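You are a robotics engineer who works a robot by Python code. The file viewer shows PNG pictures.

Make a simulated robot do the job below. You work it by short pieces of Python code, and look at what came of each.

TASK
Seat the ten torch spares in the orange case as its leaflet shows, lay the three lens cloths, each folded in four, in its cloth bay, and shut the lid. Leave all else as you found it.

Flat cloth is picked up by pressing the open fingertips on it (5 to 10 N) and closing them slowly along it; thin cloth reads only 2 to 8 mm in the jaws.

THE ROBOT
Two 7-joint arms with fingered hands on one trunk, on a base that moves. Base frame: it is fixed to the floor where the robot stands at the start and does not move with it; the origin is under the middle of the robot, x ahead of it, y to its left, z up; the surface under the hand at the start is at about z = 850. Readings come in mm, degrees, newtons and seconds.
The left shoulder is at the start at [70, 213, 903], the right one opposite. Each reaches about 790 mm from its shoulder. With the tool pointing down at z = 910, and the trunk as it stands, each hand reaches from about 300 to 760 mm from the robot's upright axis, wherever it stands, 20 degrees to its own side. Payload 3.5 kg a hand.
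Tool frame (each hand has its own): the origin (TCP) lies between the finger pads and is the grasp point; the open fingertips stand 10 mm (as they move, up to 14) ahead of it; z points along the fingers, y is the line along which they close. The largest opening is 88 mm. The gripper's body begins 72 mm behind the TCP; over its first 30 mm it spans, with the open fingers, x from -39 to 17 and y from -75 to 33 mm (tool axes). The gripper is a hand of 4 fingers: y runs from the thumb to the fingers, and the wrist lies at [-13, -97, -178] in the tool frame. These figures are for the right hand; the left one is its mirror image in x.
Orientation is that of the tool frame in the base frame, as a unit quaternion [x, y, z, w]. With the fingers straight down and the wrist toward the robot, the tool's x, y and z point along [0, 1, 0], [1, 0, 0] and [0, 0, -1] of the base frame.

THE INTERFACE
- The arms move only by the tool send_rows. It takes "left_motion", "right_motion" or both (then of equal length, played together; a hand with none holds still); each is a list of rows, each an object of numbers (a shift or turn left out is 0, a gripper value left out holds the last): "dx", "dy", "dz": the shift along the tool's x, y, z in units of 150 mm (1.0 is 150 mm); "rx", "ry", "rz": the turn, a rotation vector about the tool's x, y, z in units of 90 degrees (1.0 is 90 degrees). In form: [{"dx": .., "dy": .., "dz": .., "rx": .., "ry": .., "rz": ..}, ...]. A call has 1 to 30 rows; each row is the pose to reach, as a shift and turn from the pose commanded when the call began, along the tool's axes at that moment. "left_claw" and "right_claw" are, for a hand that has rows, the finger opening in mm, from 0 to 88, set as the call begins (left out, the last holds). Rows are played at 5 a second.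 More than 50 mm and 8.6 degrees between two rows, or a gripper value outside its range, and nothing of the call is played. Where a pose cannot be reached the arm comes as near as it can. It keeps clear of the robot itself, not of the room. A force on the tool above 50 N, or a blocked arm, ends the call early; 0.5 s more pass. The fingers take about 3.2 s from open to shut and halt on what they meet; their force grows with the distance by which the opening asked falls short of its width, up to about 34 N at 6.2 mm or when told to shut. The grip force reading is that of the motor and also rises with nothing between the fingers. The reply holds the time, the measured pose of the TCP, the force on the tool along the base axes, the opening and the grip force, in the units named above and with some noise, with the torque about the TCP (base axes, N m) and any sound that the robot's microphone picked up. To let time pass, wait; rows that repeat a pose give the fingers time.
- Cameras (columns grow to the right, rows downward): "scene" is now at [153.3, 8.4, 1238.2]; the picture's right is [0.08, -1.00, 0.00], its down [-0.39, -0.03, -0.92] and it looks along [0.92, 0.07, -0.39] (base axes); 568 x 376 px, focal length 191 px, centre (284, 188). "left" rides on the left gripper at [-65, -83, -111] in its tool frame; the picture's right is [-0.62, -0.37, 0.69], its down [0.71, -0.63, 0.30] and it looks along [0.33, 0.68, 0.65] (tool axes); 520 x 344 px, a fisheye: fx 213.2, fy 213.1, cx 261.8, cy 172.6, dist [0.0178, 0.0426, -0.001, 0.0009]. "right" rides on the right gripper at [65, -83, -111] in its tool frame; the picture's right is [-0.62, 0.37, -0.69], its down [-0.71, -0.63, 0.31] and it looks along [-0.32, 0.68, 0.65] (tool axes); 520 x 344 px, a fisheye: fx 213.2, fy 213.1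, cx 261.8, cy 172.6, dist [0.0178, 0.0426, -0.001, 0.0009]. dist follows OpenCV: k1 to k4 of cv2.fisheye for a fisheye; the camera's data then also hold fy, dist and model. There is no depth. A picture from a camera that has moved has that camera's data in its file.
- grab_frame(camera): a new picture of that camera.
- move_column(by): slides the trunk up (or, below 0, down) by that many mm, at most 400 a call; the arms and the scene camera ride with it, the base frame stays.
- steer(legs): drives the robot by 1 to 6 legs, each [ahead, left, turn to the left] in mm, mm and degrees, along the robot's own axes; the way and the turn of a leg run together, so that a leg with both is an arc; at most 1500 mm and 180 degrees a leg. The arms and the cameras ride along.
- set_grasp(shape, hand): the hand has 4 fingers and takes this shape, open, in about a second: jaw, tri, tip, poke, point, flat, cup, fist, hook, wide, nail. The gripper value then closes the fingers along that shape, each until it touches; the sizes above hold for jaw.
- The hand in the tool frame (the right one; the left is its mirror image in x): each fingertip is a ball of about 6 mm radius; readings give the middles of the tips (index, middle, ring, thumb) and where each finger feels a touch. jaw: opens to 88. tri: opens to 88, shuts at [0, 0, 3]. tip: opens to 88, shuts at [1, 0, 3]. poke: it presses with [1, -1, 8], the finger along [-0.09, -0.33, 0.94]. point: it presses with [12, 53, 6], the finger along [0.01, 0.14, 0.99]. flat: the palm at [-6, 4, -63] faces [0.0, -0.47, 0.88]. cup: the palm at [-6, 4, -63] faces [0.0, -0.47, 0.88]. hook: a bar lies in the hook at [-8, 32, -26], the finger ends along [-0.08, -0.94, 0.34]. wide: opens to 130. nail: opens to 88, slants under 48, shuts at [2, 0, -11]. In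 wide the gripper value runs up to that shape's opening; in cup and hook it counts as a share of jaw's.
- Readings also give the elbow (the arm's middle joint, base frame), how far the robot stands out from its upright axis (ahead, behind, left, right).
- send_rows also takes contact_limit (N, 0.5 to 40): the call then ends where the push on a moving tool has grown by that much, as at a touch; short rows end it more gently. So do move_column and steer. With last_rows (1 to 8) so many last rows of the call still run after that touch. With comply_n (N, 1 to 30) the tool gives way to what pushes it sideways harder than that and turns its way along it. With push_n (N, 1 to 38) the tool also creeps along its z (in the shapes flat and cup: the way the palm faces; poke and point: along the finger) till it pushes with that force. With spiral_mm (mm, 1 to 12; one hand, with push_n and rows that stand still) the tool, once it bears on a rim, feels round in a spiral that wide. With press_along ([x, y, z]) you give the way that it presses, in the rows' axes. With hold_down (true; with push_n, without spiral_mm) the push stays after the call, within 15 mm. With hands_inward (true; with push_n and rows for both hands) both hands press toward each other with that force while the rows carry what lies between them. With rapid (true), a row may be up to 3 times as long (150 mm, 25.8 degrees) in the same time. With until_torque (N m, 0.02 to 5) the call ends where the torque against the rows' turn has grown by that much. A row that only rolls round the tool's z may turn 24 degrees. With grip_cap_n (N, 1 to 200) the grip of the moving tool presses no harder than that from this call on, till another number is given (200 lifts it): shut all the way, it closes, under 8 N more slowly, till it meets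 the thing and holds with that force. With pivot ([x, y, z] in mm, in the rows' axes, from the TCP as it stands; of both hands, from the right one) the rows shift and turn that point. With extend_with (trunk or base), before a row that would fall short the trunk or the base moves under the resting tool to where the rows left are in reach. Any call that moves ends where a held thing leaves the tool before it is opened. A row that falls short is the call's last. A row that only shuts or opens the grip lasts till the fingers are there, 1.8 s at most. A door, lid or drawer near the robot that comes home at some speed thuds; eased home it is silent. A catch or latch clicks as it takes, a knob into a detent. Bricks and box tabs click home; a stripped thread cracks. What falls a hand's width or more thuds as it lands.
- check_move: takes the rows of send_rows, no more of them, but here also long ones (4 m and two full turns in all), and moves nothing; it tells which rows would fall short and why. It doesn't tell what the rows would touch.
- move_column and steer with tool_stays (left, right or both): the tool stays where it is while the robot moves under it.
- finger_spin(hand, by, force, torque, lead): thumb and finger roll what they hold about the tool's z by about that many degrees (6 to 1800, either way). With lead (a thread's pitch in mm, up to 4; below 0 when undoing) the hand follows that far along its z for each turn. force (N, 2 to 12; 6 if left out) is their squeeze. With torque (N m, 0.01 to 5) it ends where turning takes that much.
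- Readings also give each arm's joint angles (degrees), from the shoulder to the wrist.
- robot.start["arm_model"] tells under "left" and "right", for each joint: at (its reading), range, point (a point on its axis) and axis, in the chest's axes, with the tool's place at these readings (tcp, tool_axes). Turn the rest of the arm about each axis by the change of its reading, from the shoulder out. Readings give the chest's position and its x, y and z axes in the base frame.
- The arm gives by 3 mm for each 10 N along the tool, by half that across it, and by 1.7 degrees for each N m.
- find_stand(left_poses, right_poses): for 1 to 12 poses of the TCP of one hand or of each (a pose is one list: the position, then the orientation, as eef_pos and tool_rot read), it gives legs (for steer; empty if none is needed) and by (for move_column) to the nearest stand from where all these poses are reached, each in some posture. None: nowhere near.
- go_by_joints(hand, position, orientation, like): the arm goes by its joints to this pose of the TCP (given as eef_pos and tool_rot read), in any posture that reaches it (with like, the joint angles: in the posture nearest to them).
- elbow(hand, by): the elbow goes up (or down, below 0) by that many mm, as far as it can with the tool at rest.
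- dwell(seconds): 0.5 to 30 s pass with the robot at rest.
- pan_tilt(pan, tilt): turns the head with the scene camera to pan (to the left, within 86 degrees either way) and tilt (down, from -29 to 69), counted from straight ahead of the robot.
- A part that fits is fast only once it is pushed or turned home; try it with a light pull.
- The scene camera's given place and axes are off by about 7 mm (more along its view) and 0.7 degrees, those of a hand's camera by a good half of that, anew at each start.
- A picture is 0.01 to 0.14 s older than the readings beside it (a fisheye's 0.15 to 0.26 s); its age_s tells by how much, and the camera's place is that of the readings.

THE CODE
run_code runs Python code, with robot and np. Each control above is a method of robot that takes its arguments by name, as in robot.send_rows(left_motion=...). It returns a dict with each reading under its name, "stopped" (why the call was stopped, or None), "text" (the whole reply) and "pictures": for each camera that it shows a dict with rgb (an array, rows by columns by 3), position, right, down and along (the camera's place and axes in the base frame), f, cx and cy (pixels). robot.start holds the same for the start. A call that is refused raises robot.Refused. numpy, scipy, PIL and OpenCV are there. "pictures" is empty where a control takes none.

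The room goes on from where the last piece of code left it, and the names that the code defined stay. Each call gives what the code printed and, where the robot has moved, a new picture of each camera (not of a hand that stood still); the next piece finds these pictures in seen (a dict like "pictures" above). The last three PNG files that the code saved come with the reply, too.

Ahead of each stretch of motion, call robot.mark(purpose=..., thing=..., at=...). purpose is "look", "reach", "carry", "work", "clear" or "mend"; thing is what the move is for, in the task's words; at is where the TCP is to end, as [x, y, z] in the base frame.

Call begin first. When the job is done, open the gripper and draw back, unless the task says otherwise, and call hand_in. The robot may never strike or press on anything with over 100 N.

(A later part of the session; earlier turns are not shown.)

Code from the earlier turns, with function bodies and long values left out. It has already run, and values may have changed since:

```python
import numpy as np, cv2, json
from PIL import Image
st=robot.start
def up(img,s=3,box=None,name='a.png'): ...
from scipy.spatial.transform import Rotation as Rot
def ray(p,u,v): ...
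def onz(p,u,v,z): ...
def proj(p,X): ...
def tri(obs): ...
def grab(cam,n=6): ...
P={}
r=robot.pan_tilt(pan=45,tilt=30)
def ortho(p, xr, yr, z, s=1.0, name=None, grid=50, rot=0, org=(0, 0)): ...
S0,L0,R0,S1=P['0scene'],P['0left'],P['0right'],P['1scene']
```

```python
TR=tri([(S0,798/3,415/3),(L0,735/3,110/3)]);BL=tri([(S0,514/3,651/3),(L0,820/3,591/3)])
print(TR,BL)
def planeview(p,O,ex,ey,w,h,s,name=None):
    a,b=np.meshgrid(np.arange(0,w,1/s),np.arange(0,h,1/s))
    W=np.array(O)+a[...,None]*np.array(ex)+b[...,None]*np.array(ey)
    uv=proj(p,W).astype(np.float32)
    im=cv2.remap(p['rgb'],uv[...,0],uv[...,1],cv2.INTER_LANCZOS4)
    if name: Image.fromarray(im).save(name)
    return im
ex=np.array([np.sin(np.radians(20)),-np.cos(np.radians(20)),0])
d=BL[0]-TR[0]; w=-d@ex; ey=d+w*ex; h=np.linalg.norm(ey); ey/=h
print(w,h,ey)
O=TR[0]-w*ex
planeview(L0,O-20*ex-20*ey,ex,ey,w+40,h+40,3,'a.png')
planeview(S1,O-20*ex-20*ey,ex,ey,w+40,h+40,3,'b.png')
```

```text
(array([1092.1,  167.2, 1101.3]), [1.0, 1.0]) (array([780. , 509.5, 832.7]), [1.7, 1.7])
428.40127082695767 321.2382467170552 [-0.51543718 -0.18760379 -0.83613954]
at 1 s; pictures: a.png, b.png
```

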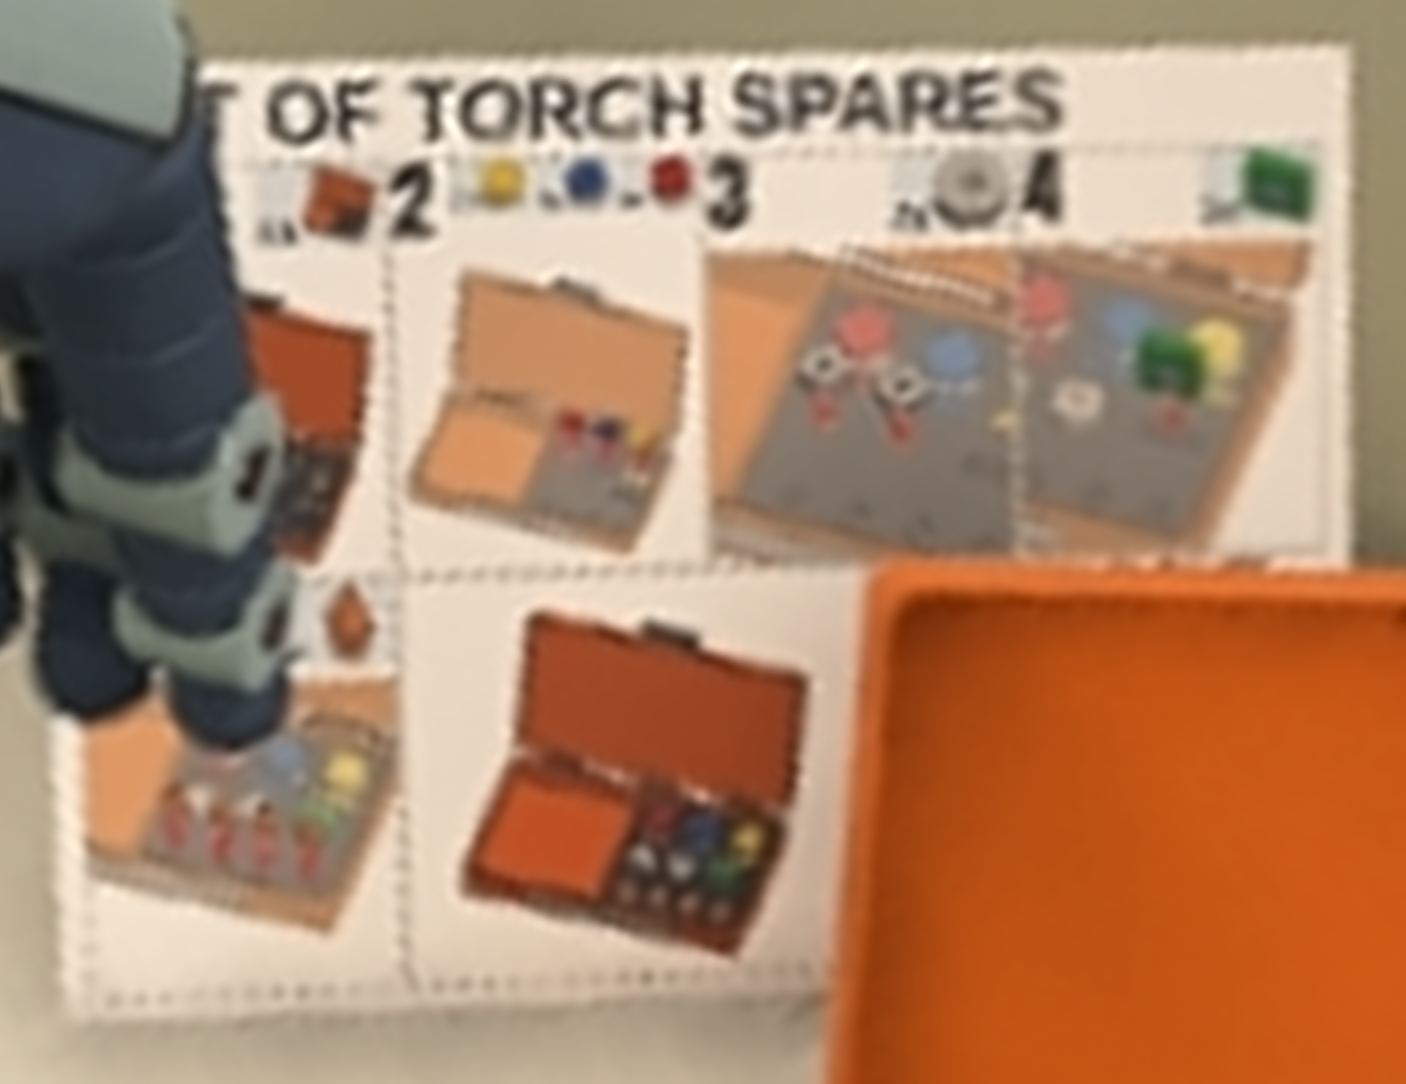

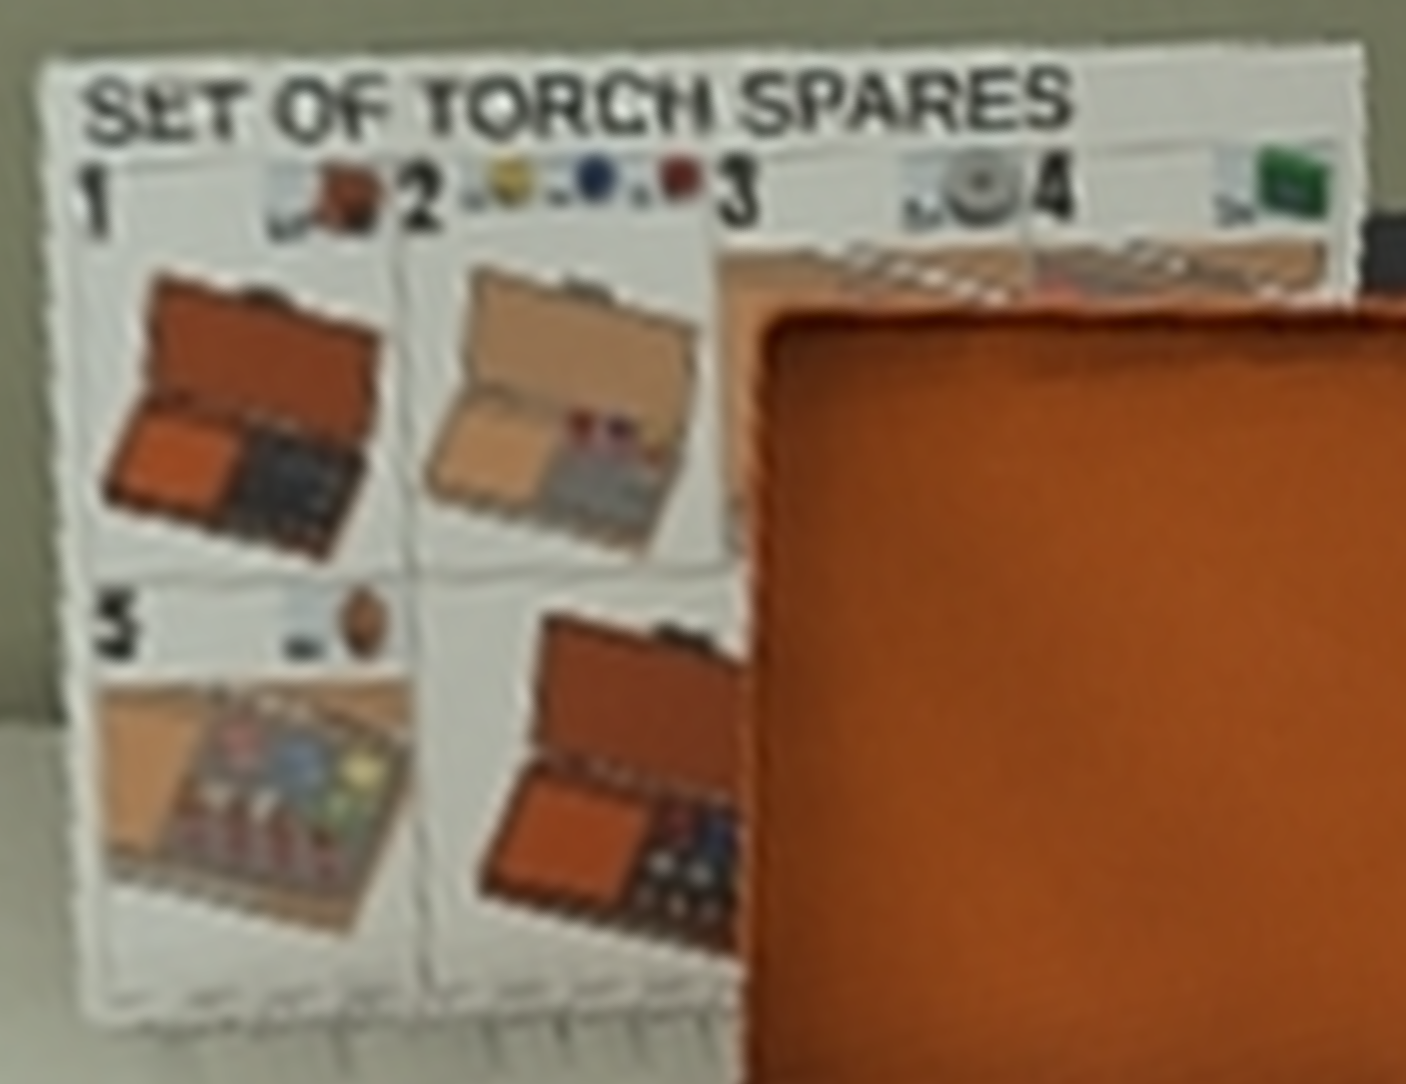

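```python
TH=np.radians(17.7)
U=np.array([np.cos(TH),np.sin(TH),0]);V=np.array([-np.sin(TH),np.cos(TH),0]);Z=np.array([0,0,1.])
def W(u,v,z): return u*U+v*V+z*Z
def T(X): X=np.asarray(X,float); return np.array([X@U,X@V,X[2]]).round(1)
last=r
def upd(r):
    global last; last=r; return r
def pose(h,r=None):
    r=r or last
    return np.array(r[h+'_eef_pos'],float),Rot.from_quat(r[h+'_tool_rot'])
def show(r=None,hs=('left','right')):
    r=r or last
    print('t',r['clock'],'stopped:',r['stopped'],'base',r['robot x, y, heading'],'chest z',r['chest position'][2])
    for h in hs:
        print(h,'uvz',T(r[h+'_eef_pos']),'q',r[h+'_tool_rot'],'F',r[h+'_force'],'M',r[h+'_moment'],'w',r[h+'_gripper_width'],'g',r[h+'_grip_force'],'J',r[h+'_joint angles'],'elb',T(r[h+'_elbow']))
    std=['clock','left_','right_','trunk travel','robot x','stands out','chest ','head pan']
    for l in r['text'].split('\n'):
        if not any(l.startswith(s) for s in std) or 'touch' in l or 'feel' in l: print('  >',l)
def topv(p,ur,vr,z,s,name,grid=50): return ortho(p,ur,vr,z,s,name,grid,rot=np.degrees(TH))
print('base front',T(onz(L0,1420/3,800/3,150)),T(onz(L0,1420/3,800/3,250)),onz(L0,1420/3,800/3,200),onz(R0,200/3,920/3,200))
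robot.mark(purpose='look',thing='torch spares',at=[463,319,1219])
upd(robot.move_column(by=280,tool_stays='both')); show()
upd(robot.pan_tilt(pan=10,tilt=40))
P['2scene']=grab('scene'); up(P['2scene']['rgb'],3,None,'s.png')
```

```text
base front [239.9 110.2 150. ] [256.8 111.5 250. ] [202.91337998 181.09818882 200.        ] [ 204.39170126 -192.58591522  200.        ]
t 6.1 stopped: None base [6.0, -1.1, 0.3] chest z 1181.5
left uvz [ 537.6  162.3 1218.1] q [0.707, 0.708, -0.001, -0.004] F [-0.1, 0.0, 0.0] M [0.0, -0.01, 0.0] w 87.6 g 0.1 J [158.7, -19.1, -60.3, 106.1, -64.0, -24.0, 5.3] elb [ 221.5   76.1 1444.1]
right uvz [ 454.6 -326.9 1178.3] q [0.708, 0.706, 0.0, 0.003] F [-0.1, -0.1, -0.2] M [0.01, -0.03, 0.0] w 87.6 g 0.0 J [165.0, 12.3, 21.3, 104.5, 26.7, -23.8, -7.5] elb [  82.3 -304.6 1455.1]
at 7 s; pictures: scene, s.png
```

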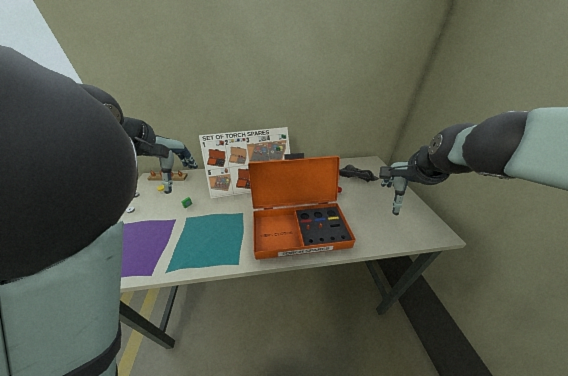

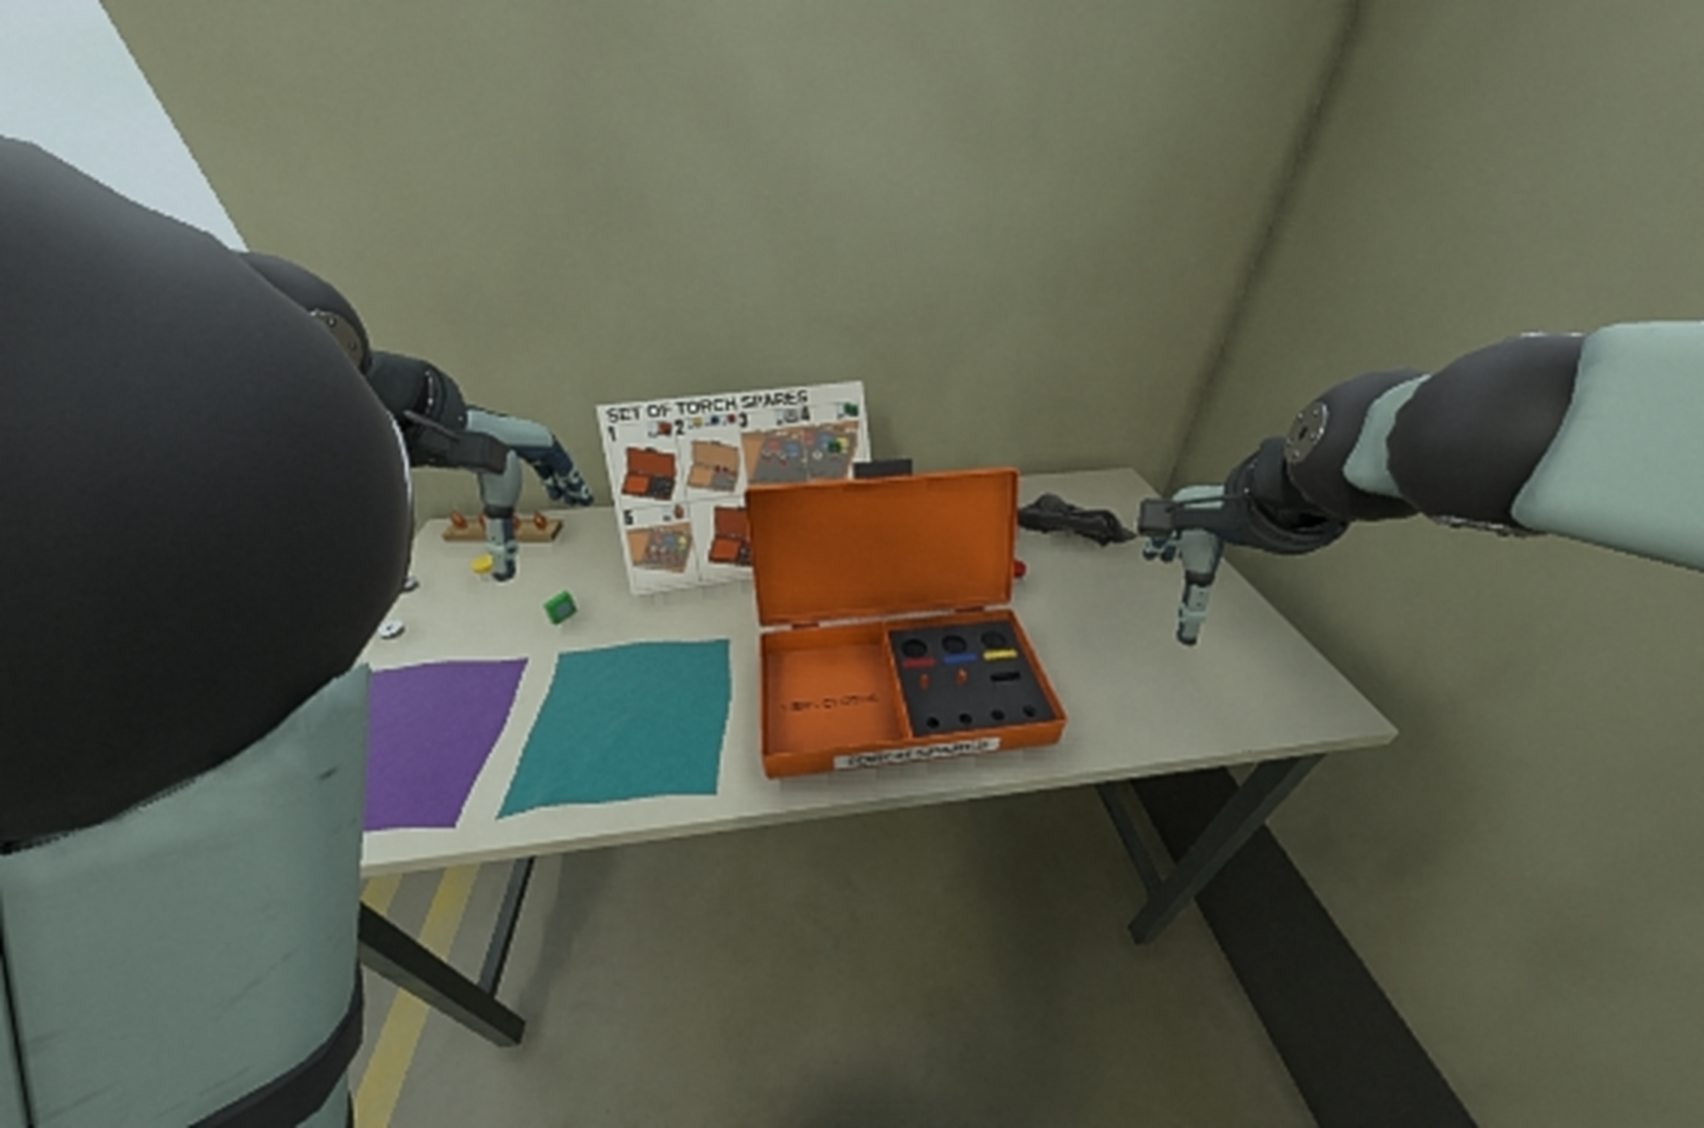

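```python
from scipy.optimize import least_squares
AM=robot.start['arm_model']
def fk(h,q,full=False):
    m=AM[h]; R=np.eye(3); t=np.zeros(3); pts=[]
    for i in range(7):
        p=np.array(m['point'][i]); a=np.array(m['axis'][i]); a=a/np.linalg.norm(a)
        pts.append(R@p+t)
        Ri=Rot.from_rotvec(a*np.radians(q[i]-m['at'][i])).as_matrix()
        t=t+R@(p-Ri@p); R=R@Ri
    pos=R@np.array(m['tcp'])+t; Rt=R@np.array(m['tool_axes']).T
    return (pos,Rt,pts) if full else (pos,Rt)
def chest(r=None):
    r=r or last
    return np.array(r['chest position']),np.array(r['chest axes']).T
def stand(u,v,hd,z):  # hd relative to table normal
    return W(u,v,z),Rot.from_euler('z',np.degrees(TH)+hd,degrees=True).as_matrix()
def ik(h,pos,R,q0,ch=None,wq=0.02,qref=None):
    c,Rc=ch or chest()
    p=Rc.T@(pos-c); Rt=Rc.T@R.as_matrix(); rg=np.array(AM[h]['range'])
    q0=np.clip(q0,rg[:,0]+1,rg[:,1]-1); qr=q0 if qref is None else np.array(qref)
    def f(q):
        a,b=fk(h,q); return np.r_[a-p,Rot.from_matrix(b@Rt.T).as_rotvec()*300,wq*(q-qr)]
    s=least_squares(f,q0,bounds=(rg[:,0],rg[:,1]))
    a,b,pts=fk(h,s.x,True)
    return s.x.round(0),round(float(np.linalg.norm(s.fun[:6])),1),T(Rc@pts[3]+c)
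def ori(yaw=0,pitch=0,roll=0):
    # yaw: heading of tool y (thumb->fingers) from table normal, to the left; pitch>0: fingers point forward (along heading); roll>0: fingers point to the left
    R0=Rot.from_matrix(np.array([[0,1,0],[1,0,0],[0,0,-1.]]).T)
    return Rot.from_euler('z',np.degrees(TH)+yaw,degrees=True)*Rot.from_euler('x',roll,degrees=True)*Rot.from_euler('y',-pitch,degrees=True)*R0
for h in ('left','right'):
    c,Rc=chest(); a,b=fk(h,last[h+'_joint angles']); print(c+Rc@a,last[h+'_eef_pos'])
rng=np.random.default_rng(0)
def sols(h,pos,R,ch,n=25):
    rg=np.array(AM[h]['range']); out=[]
    for i in range(n):
        q,e,el=ik(h,pos,R,rng.uniform(rg[:,0],rg[:,1]),ch,wq=0.002)
        if e<1: out.append((el[2],q,el,int(np.min(np.minimum(q-rg[:,0],rg[:,1]-q)))))
    out.sort(key=lambda x:x[0])
    for o in out: print('  ',o[1],o[2],o[3])
print('now right');sols('right',*pose('right'),chest())
print('foam right');sols('right',W(640,-250,900),ori(0,0),stand(150,-100,0,1180))
print('red right');sols('right',W(866,-402,860),ori(0,0),stand(200,-200,0,1180))
```

```text
[ 460.11845614  317.37135662 1220.29027396] [462.9, 318.0, 1218.8]
[ 529.8375909  -173.25895171 1181.29128455] [532.4, -173.2, 1179.6]
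now right
   [131.  35.  82.  95.  84.  -3. -30.] [ 145.4 -423.  1348.9] 0
   [131.  35.  82.  95.  84.  -3. -30.] [ 145.4 -423.  1348.9] 0
   [131.  35.  82.  95.  84.  -3. -30.] [ 145.4 -423.  1348.9] 0
   [131.  35.  82.  95.  84.  -3. -30.] [ 145.4 -423.  1348.9] 0
   [-49. 145. -98.  95.  84.  -3. -30.] [ 145.4 -423.1 1349. ] 0
   [138.  34.  72.  97.  77.  -7. -28.] [ 132.6 -415.  1367.7] 7
   [139.  34.  70.  97.  76.  -8. -27.] [ 130.3 -413.2 1371.1] 8
   [142.  33.  64.  98.  71. -10. -26.] [ 123.3 -406.6 1381.8] 13
   [155.  25.  42. 101.  51. -18. -18.] [  98.3 -366.1 1423.7] 15
   [161.  19.  31. 103.  39. -22. -13.] [  89.8 -337.8 1441.2] 9
   [163.  15.  26. 103.  33. -23. -10.] [  86.9 -320.8 1448.9] 7
   [163.  14.  25. 103.  31. -23.  -9.] [  86.4 -316.4 1450.6] 7
   [164.  14.  24. 104.  30. -23.  -9.] [  86.3 -314.6 1451.2] 6
   [166.   7.  15. 104.  18. -25.  -4.] [  85.6 -280.4 1460.5] 4
   [168.  -5.   0. 105.  -3. -26.   5.] [  95.  -226.4 1463.2] 2
foam right
   [ 27.  22. 137. 117. -61. 100. 165.] [ 365.9 -404.6  940.2] 7
   [ 38.  27. 122. 114. -84. 105. 157.] [ 397.9 -424.9  973. ] 0
   [ 74.  40. 104. 114.  84.  44. -23.] [ 453.6 -483.  1121.2] 0
   [ 77.  41. 100. 115.  82.  43. -23.] [ 455.  -484.2 1131.2] 2
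   [ 79.  41.  98. 115.  80.  43. -22.] [ 455.8 -484.6 1136.9] 4
   [101.  38.  68. 117.  63.  35. -15.] [ 464.8 -473.1 1216.3] 21
   [126.  15.  28. 119.  31.  26.  -1.] [ 465.6 -377.8 1329.4] 25
   [133. -23.  -6. 120.  -9.  24.  19.] [ 436.5 -200.9 1345.5] 0
   [133. -23.  -6. 120.  -9.  24.  19.] [ 436.5 -200.9 1345.5] 0
   [133. -23.  -6. 120.  -9.  24.  19.] [ 436.5 -200.9 1345.5] 0
   [131.   2.  15. 120.  17.  25.   6.] [ 458.6 -317.6 1352.8] 24
   [133. -13.   3. 120.   1.  24.  14.] [ 446.3 -245.8 1356.3] 10
   [132.  -5.   9. 120.   9.  24.  10.] [ 453.  -281.6 1357.6] 18
red right
   [  54.  -21. -147.   60.  -49.   53.  109.] [ 509.5 -320.5 1036.3] 0
   [  57.  -23. -141.   59.  -50.   50.  104.] [ 513.  -314.8 1046.3] 0
   [ 74.  29. 103.  59.  50.  28. -76.] [ 531.2 -531.  1112.3] 34
   [ 78.  29.  94.  60.  48.  24. -70.] [ 534.5 -530.7 1126.4] 36
   [ 92.  26.  63.  63.  39.  11. -50.] [ 545.2 -517.3 1177.2] 45
   [ 99.  20.  44.  65.  30.   4. -37.] [ 550.6 -497.8 1205.8] 43
   [102.  17.  35.  66.  25.   2. -30.] [ 552.8 -484.7 1218.2] 40
   [102. -16. -34.  66. -24.   1.  28.] [ 553.4 -345.5 1219.7] 7
   [104.  14.  27.  66.  20.  -0. -23.] [ 554.5 -471.2 1227.6] 37
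   [104. -13. -27.  66. -20.  -0.  23.] [ 554.8 -358.  1228.1] 10
   [105. -12. -23.  67. -17.  -1.  20.] [ 555.4 -365.1 1232. ] 11
   [106. -10. -19.  67. -14.  -2.  16.] [ 556.  -373.6 1235.7] 13
   [107.   6.  11.  67.   9.  -3. -10.] [ 556.7 -439.7 1240.4] 29
   [107.   6.  10.  67.   8.  -3.  -9.] [ 556.8 -437.4 1241. ] 29
   [107.   4.   8.  68.   6.  -3.  -7.] [ 556.9 -432.4 1241.9] 27
at 7 s; pictures: none, as the robot has not moved
```

```python
from scipy.spatial.transform import Slerp
def path(p0,R0,wps,blend=40,n=600):
    # dense polyline with rounded corners; returns positions, rotations, parameter
    Ps=[np.array(p0,float)]+[np.array(w[0],float) for w in wps]
    Rs=[R0]
    for w in wps: Rs.append(w[1] if len(w)>1 and w[1] is not None else Rs[-1])
    L=[max(np.linalg.norm(Ps[i+1]-Ps[i]),np.degrees((Rs[i+1]*Rs[i].inv()).magnitude())*5.8,1e-3) for i in range(len(wps))]
    S=np.r_[0,np.cumsum(L)]
    s=np.linspace(0,S[-1],n)
    lin=lambda s:np.stack([np.interp(s,S,[p[k] for p in Ps]) for k in range(3)],-1)
    pos=lin(s)
    for i in range(1,len(Ps)-1):
        b=min(blend,L[i-1]*0.5,L[i]*0.5); m=(s>S[i]-b)&(s<S[i]+b)
        t=((s[m]-S[i]+b)/(2*b))[:,None]; A=lin(np.array([S[i]-b]));B=lin(np.array([S[i]+b]))
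        pos[m]=(1-t)**2*A+2*t*(1-t)*Ps[i]+t**2*B
    rs=Slerp(S,Rot.concatenate(Rs))(np.clip(s,0,S[-1]))
    return pos,rs,S[-1]
def prof(n,ease=True):
    if not ease or n<4: return np.arange(1,n+1)/n
    v=np.ones(n); v[0]=0.55; v[-1]=0.35; v[-2]=0.75
    return np.cumsum(v)/v.sum()
def torows(p0,R0,pos,rs):
    out=[]
    for p,R in zip(pos,rs):
        d=R0.inv().apply(p-p0)/150; a=(R0.inv()*R).as_rotvec()/(np.pi/2)
        out.append(dict(zip(['dx','dy','dz','rx','ry','rz'],[float(x) for x in np.r_[d,a]])))
    return out
CMD={}
def cur(h):
    p,R=pose(h)
    if h in CMD and CMD[h] is not None: return CMD[h]
    return p,R
def plan(hw,step=42,blend=40,n=None,ease=True):
    D={h:path(*cur(h),w,blend) for h,w in hw.items()}
    Lm=max(d[2] for d in D.values())
    N=n or max(1,int(np.ceil(Lm/step+(1.35 if ease and Lm>2.6*step else 0))))
    f=prof(N,ease); out={}
    for h,(pos,rs,_) in D.items():
        idx=np.round(f*(len(pos)-1)).astype(int); out[h]=(pos[idx],rs[idx])
    return out,N
def move(left=None,right=None,step=42,blend=40,n=None,ease=True,hold=0,check=False,quiet=False,**kw):
    hw={h:w for h,w in (('left',left),('right',right)) if w}
    pl,N=plan(hw,step,blend,n,ease)
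    if check:
        a={}
        for h in hw:
            idx=np.unique(np.round(np.linspace(0,N-1,min(N,30))).astype(int))
            a[h+'_motion']=torows(*cur(h),pl[h][0][idx],pl[h][1][idx])
        t=robot.check_move(**a)['text']; print(t); return t
    ref={h:cur(h) for h in hw}
    idx=list(range(N))+[N-1]*hold
    for k in range(0,len(idx),30):
        ii=idx[k:k+30]
        a={h+'_motion':torows(*ref[h],pl[h][0][ii],pl[h][1][ii]) for h in hw}
        r=upd(robot.send_rows(**a,**kw))
        ref={h:(pl[h][0][ii[-1]],pl[h][1][ii[-1]]) for h in hw}
        if r['stopped']: break
    for h in hw: CMD[h]=None
    if not quiet: show(r,tuple(hw))
    return r
def drive(u,v,hd=0,**kw):
    x,y,a=last['robot x, y, heading']; tgt=W(u,v,0)[:2]; da=np.degrees(TH)+hd-a
    d=tgt-np.array([x,y]); am=np.radians(a+da/2)
    loc=np.array([[np.cos(am),np.sin(am)],[-np.sin(am),np.cos(am)]])@d
    if abs(da)>0.01: loc=loc*(np.radians(da)/2)/np.sin(np.radians(da)/2)
    r=upd(robot.steer(legs=[[float(loc[0]),float(loc[1]),float(da)]],**kw)); CMD.clear()
    x,y,a=r['robot x, y, heading']; print('stand',T([x,y,0])[:2],round(a-np.degrees(TH),1),'stopped',r['stopped'])
    return r
def mark(p,thing,at): robot.mark(purpose=p,thing=thing,at=[float(x) for x in at])
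mark('reach','red torch spare',W(740,-320,1180))
drive(210,-150); show()
P['3scene']=grab('scene');P['3right']=grab('right');P['3left']=grab('left')
up(P['3scene']['rgb'],3,None,'s.png');up(P['3right']['rgb'],3,None,'r.png');up(P['3left']['rgb'],3,None,'l.png')
```

```text
stand [ 204.9 -146.5] -0.1 stopped None
t 10.9 stopped: None base [239.8, -77.3, 17.6] chest z 1183.3
left uvz [ 666.8  169.1 1218.9] q [0.591, 0.807, -0.002, -0.004] F [0.3, 0.1, 0.1] M [-0.02, 0.04, 0.0] w 87.6 g 0.0 J [165.6, -15.1, -50.0, 107.9, -52.1, -27.5, 1.2] elb [ 363.9    8.8 1460. ]
right uvz [ 735.2 -321.9 1179.8] q [0.591, 0.806, 0.0, 0.003] F [0.0, -0.2, -0.1] M [0.02, 0.0, -0.01] w 87.6 g 0.0 J [165.0, 12.3, 21.3, 104.7, 26.7, -23.7, -7.5] elb [ 374.  -413.4 1456.9]
at 11 s; pictures: scene, right, left, s.png, r.png, l.png
```

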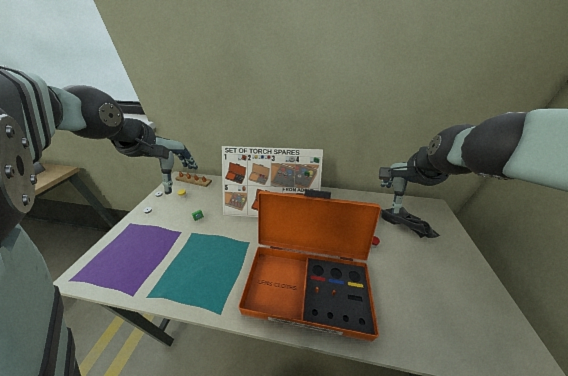

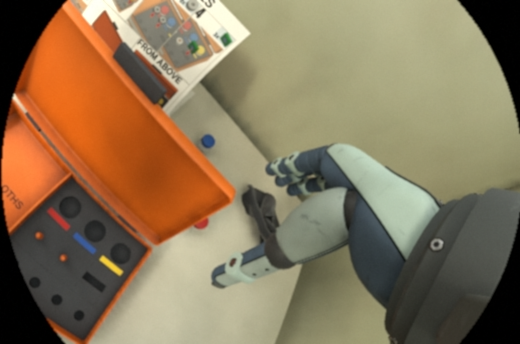

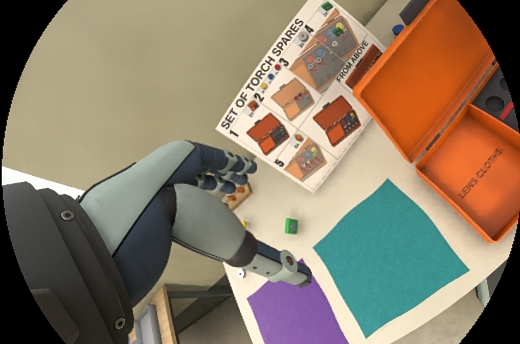

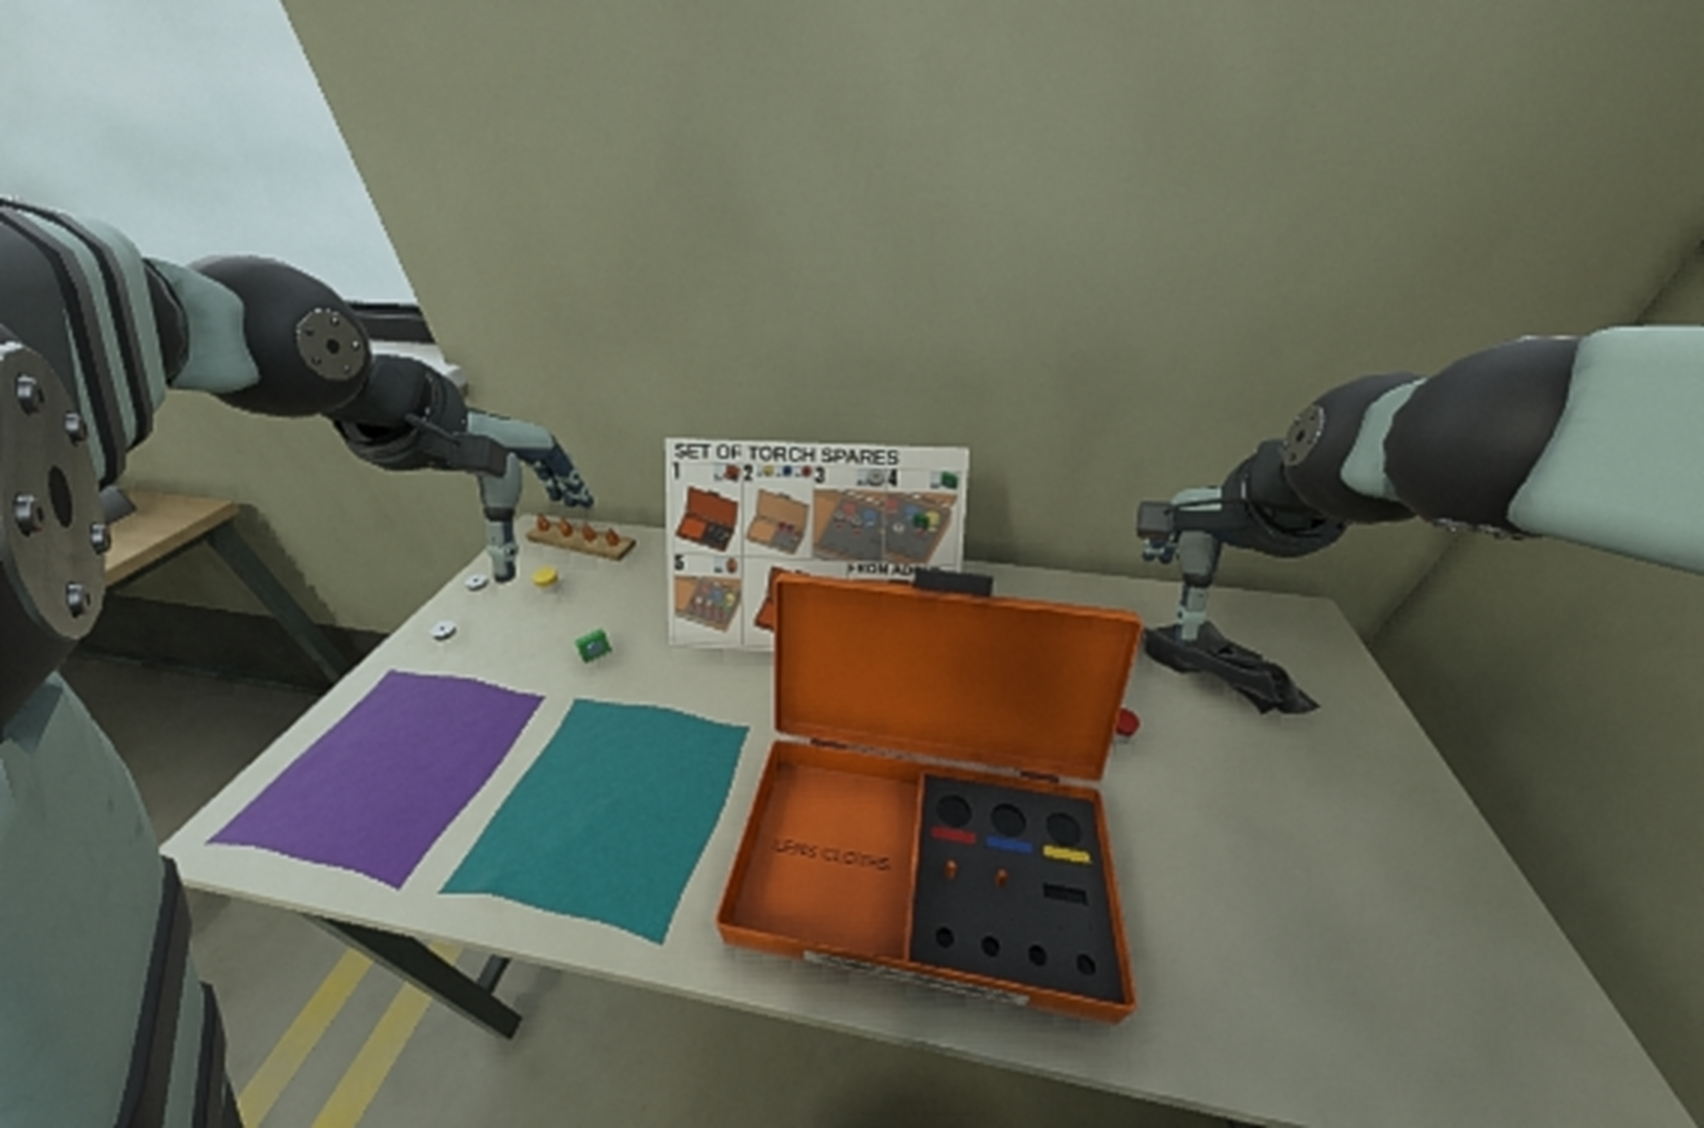

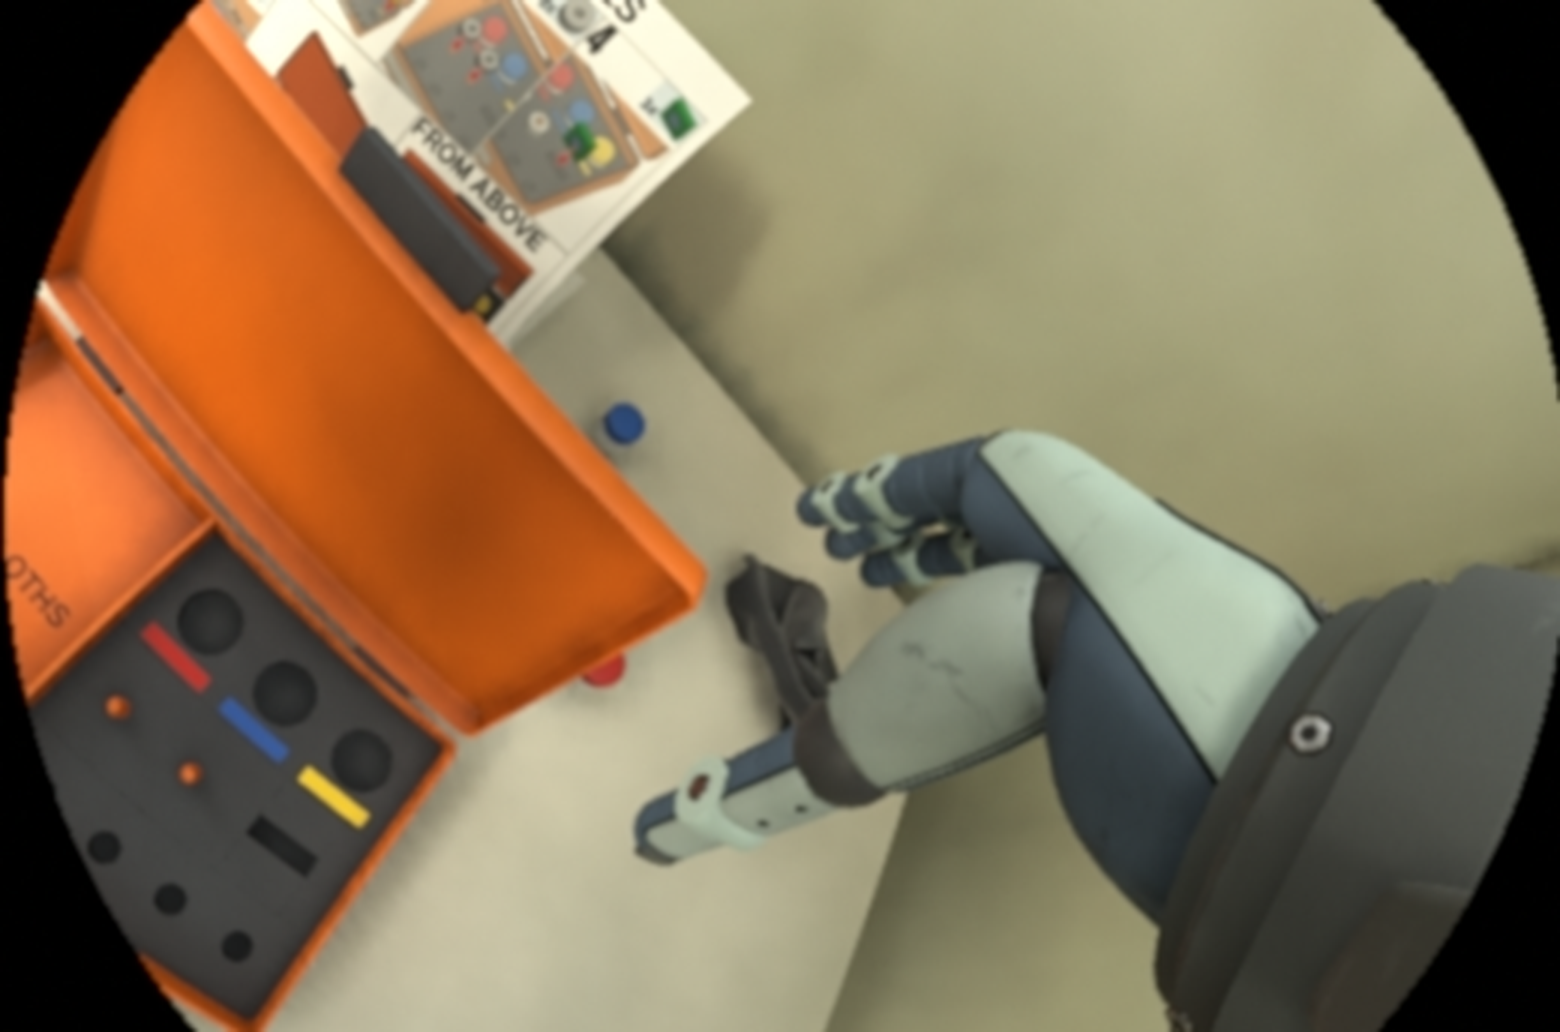

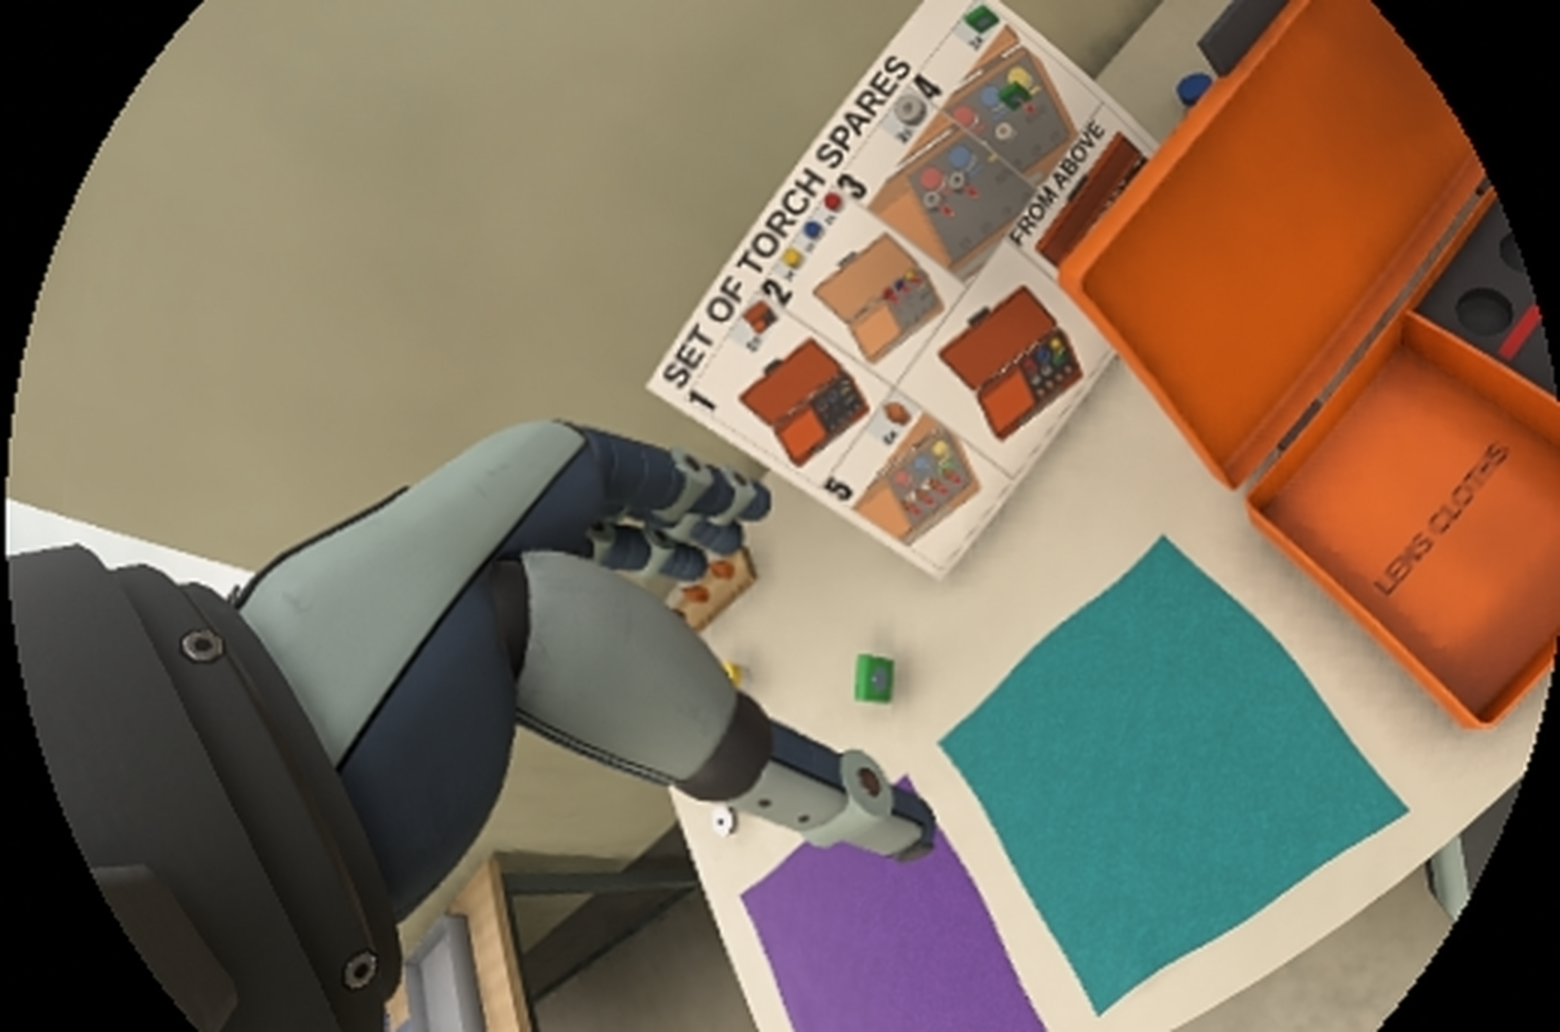

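```python
obs={
'tBR':{'0scene':(636,688),'0left':(986,498),'2scene':(729,639),'3scene':(749,727),'3left':(1164,534),'1scene':(1058,601)},
'tFR':{'0scene':(591,871),'0left':(1241,637),'2scene':(716,794),'3scene':(663,942),'3left':(1410,810),'1scene':(999,740)},
'tFL':{'0scene':(206,938),'0left':(1046,918),'2scene':(497,817),'3scene':(440,892),'3left':(1099,1016),'1scene':(762,655)},
'tBL':{'0scene':(394,716),'0left':(848,725),'2scene':(559,652),'3scene':(576,698),'3left':(939,743),'1scene':(872,554)},
'pBR':{'0scene':(347,723),'2scene':(528,658),'3scene':(545,696),'3left':(906,773),'1scene':(840,548)},
'pFR':{'0scene':(123,958),'0left':(1016,964),'2scene':(455,826),'3scene':(400,888),'1scene':(726,644)},
'pBL':{'0scene':(57,758),'0left':(713,930),'3scene':(391,670),'3left':(740,895)},
'h1':{'0scene':(902,749),'0left':(1322,277),'0right':(306,464),'2scene':(933,722),'3scene':(944,936),'3right':(104,847),'1scene':(1396,801)},
'h2':{'0scene':(946,742),'0left':(1336,234),'0right':(362,497),'2scene':(965,718),'3scene':(990,945),'3right':(170,899),'1scene':(1474,825)},
'h3':{'0scene':(987,736),'0left':(1350,193),'0right':(418,530),'2scene':(998,714),'3scene':(1037,955),'3right':(237,946),'1scene':(1562,852)},
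'h4':{'0scene':(1028,729),'0left':(1361,154),'0right':(473,560),'2scene':(1030,711),'3scene':(1086,964),'1scene':(1657,881)},
'sR':{'0scene':(879,689),'0left':(1207,251),'0right':(386,360),'2scene':(918,663),'3scene':(953,835),'3right':(175,657),'1scene':(1371,716)},
'sB':{'0scene':(930,682),'0left':(1227,200),'0right':(453,402),'2scene':(959,658),'3scene':(1009,844),'3right':(254,730),'1scene':(1463,740)},
'sY':{'0scene':(978,676),'0left':(1246,150),'0right':(519,443),'2scene':(1000,654),'3scene':(1066,854),'3right':(334,798),'1scene':(1564,766)},
'pR':{'0scene':(871,675),'0left':(1177,246),'0right':(405,331),'2scene':(914,647),'3scene':(954,810),'3right':(210,621),'3left':(1483,311),'1scene':(1361,694)},
'pB':{'0scene':(921,669),'0left':(1197,196),'0right':(470,374),'2scene':(954,643),'3scene':(1008,819),'3right':(285,692),'1scene':(1450,717)},
'pY':{'0scene':(968,663),'0left':(1218,148),'0right':(533,415),'2scene':(993,639),'3scene':(1063,827),'3right':(361,760),'1scene':(1547,742)},
'slot':{'0scene':(990,697),'0left':(1288,158),'0right':(491,482),'2scene':(1005,677),'3scene':(1065,893),'3right':(282,846),'1scene':(1581,803)},
'lfTR':{'0scene':(798,415),'0left':(735,110),'2scene':(862,380),'3scene':(969,447),'3right':(752,100),'1scene':(1353,342)},
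'lfTL':{'0scene':(494,428),'2scene':(597,405),'3scene':(666,438),'3left':(646,385),'1scene':(999,326)},
'lfBL':{'0scene':(514,651),'0left':(820,591),'2scene':(632,595),'3scene':(669,645),'3left':(941,579),'1scene':(960,533)},
'w1':{'0scene':(156,700),'0left':(684,862),'2scene':(390,628),'3scene':(442,629),'3left':(722,821),'1scene':(748,495)},
'w2':{'0scene':(206,653),'0left':(639,813),'3scene':(475,581),'1scene':(773,472)},
'blue':{'3right':(625,423),'3left':(1194,87)},
'red':{'0right':(675,349),'3scene':(1126,720),'3right':(602,666)},
'yel':{'0scene':(322,625),'3scene':(545,575),'1scene':(836,470)},
'green':{'0scene':(411,664),'0left':(783,688),'2scene':(560,607),'3scene':(593,645),'3left':(874,679),'1scene':(888,517)},
'lidTR':{'0scene':(974,462),'0right':(783,203),'2scene':(1016,468),'3scene':(1143,614),'3right':(708,570)},
'lidTL':{'0scene':(658,477),'0left':(811,297),'2scene':(747,486),'3scene':(773,573),'3left':(1058,271)},
'cBR':{'0scene':(989,631),'0left':(1184,103),'0right':(600,399),'2scene':(1013,611),'3scene':(1100,788),'3right':(457,745)},
'cBL':{'0scene':(675,665),'0left':(1030,444),'0right':(209,127),'2scene':(762,633),'3scene':(777,741),'3left':(1247,507)},
'cFR':{'0scene':(1078,729),'0left':(1409,113),'2scene':(1066,717),'3scene':(1136,1007)},
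'cFL':{'0scene':(660,797),'0left':(1264,542),'2scene':(762,757),'3scene':(717,926),'3left':(1479,727)},
}
def corr(p,c):
    M=np.array([p['right'],p['down'],p['along']]).T
    q=dict(p); M2=M@Rot.from_rotvec(np.radians(c[3:6])).as_matrix()
    q['position']=np.array(p['position'])+M@c[:3]; q['right'],q['down'],q['along']=M2.T
    return q
names=list(obs); cams=['scene','left','right']
X0=np.array([tri([(P[k],u/3,v/3) for k,(u,v) in obs[n].items()])[0] for n in names])
views=sorted({k for n in names for k in obs[n]})
def res(x):
    C={c:x[6*i:6*i+6] for i,c in enumerate(cams)}; D=x[18:18+3*len(views)].reshape(-1,3); X=x[18+3*len(views):].reshape(-1,3); o=[]
    PP={}
    for j,k in enumerate(views):
        PP[k]=corr(P[k],C[k[1:]]); PP[k]['position']=PP[k]['position']+D[j]
    for n,Xi in zip(names,X):
        for k,(u,v) in obs[n].items(): o.append((proj(PP[k],Xi)-np.array([u,v])/3)/(1.0 if n[:3] in('lid','cBR','cBL','cFR','cFL','gre','red','blu') else 0.35))
    pr=np.r_[C['scene']/[5,5,7,.6,.6,.6],C['left']/[3,3,3,.35,.35,.35],C['right']/[3,3,3,.35,.35,.35],D.ravel()/2.0]
    return np.r_[np.concatenate(o),pr]
s=least_squares(res,np.r_[np.zeros(18+3*len(views)),X0.ravel()],loss='soft_l1')
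CAL={c:s.x[6*i:6*i+6] for i,c in enumerate(cams)}
print({c:v.round(2) for c,v in CAL.items()},np.sqrt(np.mean(s.fun**2)))
print(dict(zip(views,s.x[18:18+3*len(views)].reshape(-1,3).round(1).tolist())))
PT=dict(zip(names,s.x[18+3*len(views):].reshape(-1,3)))
for n in names: print(n,T(PT[n]))
```

```text
{'scene': array([ 2.8 , -0.79,  4.66,  0.77, -0.22, -0.11]), 'left': array([ 0.74,  0.22, -0.32,  0.47, -0.05, -0.17]), 'right': array([-0.82, -1.56, -0.08, -0.76,  0.  ,  0.22])} 6.615674575283367
{'0left': [-1.0, -2.3, 0.3], '0right': [0.3, 0.6, -0.1], '0scene': [1.2, -0.5, -0.2], '1scene': [-0.2, 0.3, -0.3], '2scene': [-0.0, 0.4, 0.1], '3left': [0.2, 2.1, -0.5], '3right': [-0.1, 0.0, 0.1], '3scene': [-0.3, -0.9, 0.5]}
tBR [763.3  75.3 849.2]
tFR [511.6  80.8 851.7]
tFL [514.6 327.4 851.4]
tBL [764.5 322.4 851.6]
pBR [761.2 365.5 851.2]
pFR [510.9 371.2 851.2]
pBL [763.4 610.4 851.3]
h1 [ 556.1 -185.6  880.5]
h2 [ 556.4 -227.4  880.3]
h3 [ 555.7 -269.4  880.8]
h4 [ 555.6 -311.   881.4]
sR [ 652.9 -189.7  880.2]
sB [ 653.6 -247.5  879.8]
sY [ 653.1 -305.3  880.5]
pR [ 681.2 -189.   880.8]
pB [ 681.1 -247.1  880.3]
pY [ 680.  -304.7  881.3]
slot [ 613.6 -299.3  880.6]
lfTR [1072.  -169.2 1115.8]
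lfTL [1026.8  251.2 1116.1]
lfBL [878.6 236.  854.1]
w1 [842.  585.  860.2]
w2 [951.4 610.7 859.3]
blue [1013.4 -291.8  876.9]
red [ 832.9 -395.7  882.3]
yel [969.  489.7 876. ]
green [842.5 334.3 871.5]
lidTR [ 806.5 -344.9 1085. ]
lidTL [ 802.8   24.6 1089.2]
cBR [ 720.8 -344.2  896.5]
cBL [719.3  23.5 896.7]
cFR [ 524.7 -342.5  900.1]
cFL [524.4  24.6 894.8]
at 11 s; pictures: none, as the robot has not moved
```

```python
def cal(p,cam): 
    q=corr(p,CAL[cam]); q['raw']=p; return q
for n in names:
    for k,(u,v) in obs[n].items():
        e=proj(cal(P[k],k[1:]),PT[n])-np.array([u,v])/3
        if np.linalg.norm(e)>1.3: print(n,k,e.round(1))
def look(p,X,half,px=500,upv=Z):
    # virtual pinhole view aimed at X, half width in mm at X
    o=np.array(p['position']); d=np.array(X)-o; D=np.linalg.norm(d); d/=D
    rr=np.cross(d,upv); rr/=np.linalg.norm(rr); dn=np.cross(d,rr)
    a,b=np.meshgrid((np.arange(px)+.5-px/2)*2*half/px,(np.arange(px)+.5-px/2)*2*half/px)
    uv=(proj(p,np.array(X)+a[...,None]*rr+b[...,None]*dn)-0.5).astype(np.float32)
    im=cv2.remap(p['rgb'],uv[...,0],uv[...,1],cv2.INTER_CUBIC)
    q=dict(position=o,right=rr,down=dn,along=d,f=D*px/(2*half),cx=px/2,cy=px/2,rgb=im)
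    return q
def sheet(ims,name,cols=3):
    ims=[i['rgb'] if isinstance(i,dict) else i for i in ims]
    while len(ims)%cols: ims.append(np.zeros_like(ims[0]))
    Image.fromarray(np.vstack([np.hstack(ims[i:i+cols]) for i in range(0,len(ims),cols)])).save(name)
C=lambda k:cal(P[k],k.lstrip('0123456789'))
sheet([look(C('0scene'),PT['yel'],50),look(C('3scene'),PT['yel'],50),look(C('3right'),PT['blue'],50),look(C('0right'),PT['red'],50),look(C('0scene'),PT['green'],50),look(C('3left'),PT['green'],50)],'a.png')
ex=PT['lfTR']-PT['lfTL'];wl=np.linalg.norm(ex);ex/=wl;ey=PT['lfBL']-PT['lfTL'];hl=np.linalg.norm(ey);ey/=hl
LF=(PT['lfTL'],ex,ey,wl,hl);print(wl,hl,ex@ey)
planeview(C('3left'),*LF,3.6,'b.png');planeview(C('3right'),*LF,3.6,'c.png')
```

```text
tFR 0left [ 1.2 -0.6]
tFR 3left [-1.3  0.2]
tFL 0scene [ 1.1 -0.8]
h1 3right [-21.4 -17.5]
h2 3right [-21.6 -16.7]
h3 3right [-21.9 -14.9]
blue 3left [0.7 1.2]
lidTR 0scene [-1.4  0.7]
lidTR 0right [-0.5 -1.3]
lidTR 3right [1.2 3.2]
lidTL 3scene [ 2.6 -0.4]
cBL 0left [ 0.5 -1.5]
cBL 3left [-1.  -1.5]
cFL 0scene [0.6 1.4]
cFL 0left [-1.2 -1.4]
422.749941424066 301.4281936601971 -0.0019037596256297402
at 11 s; pictures: a.png, b.png, c.png
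```

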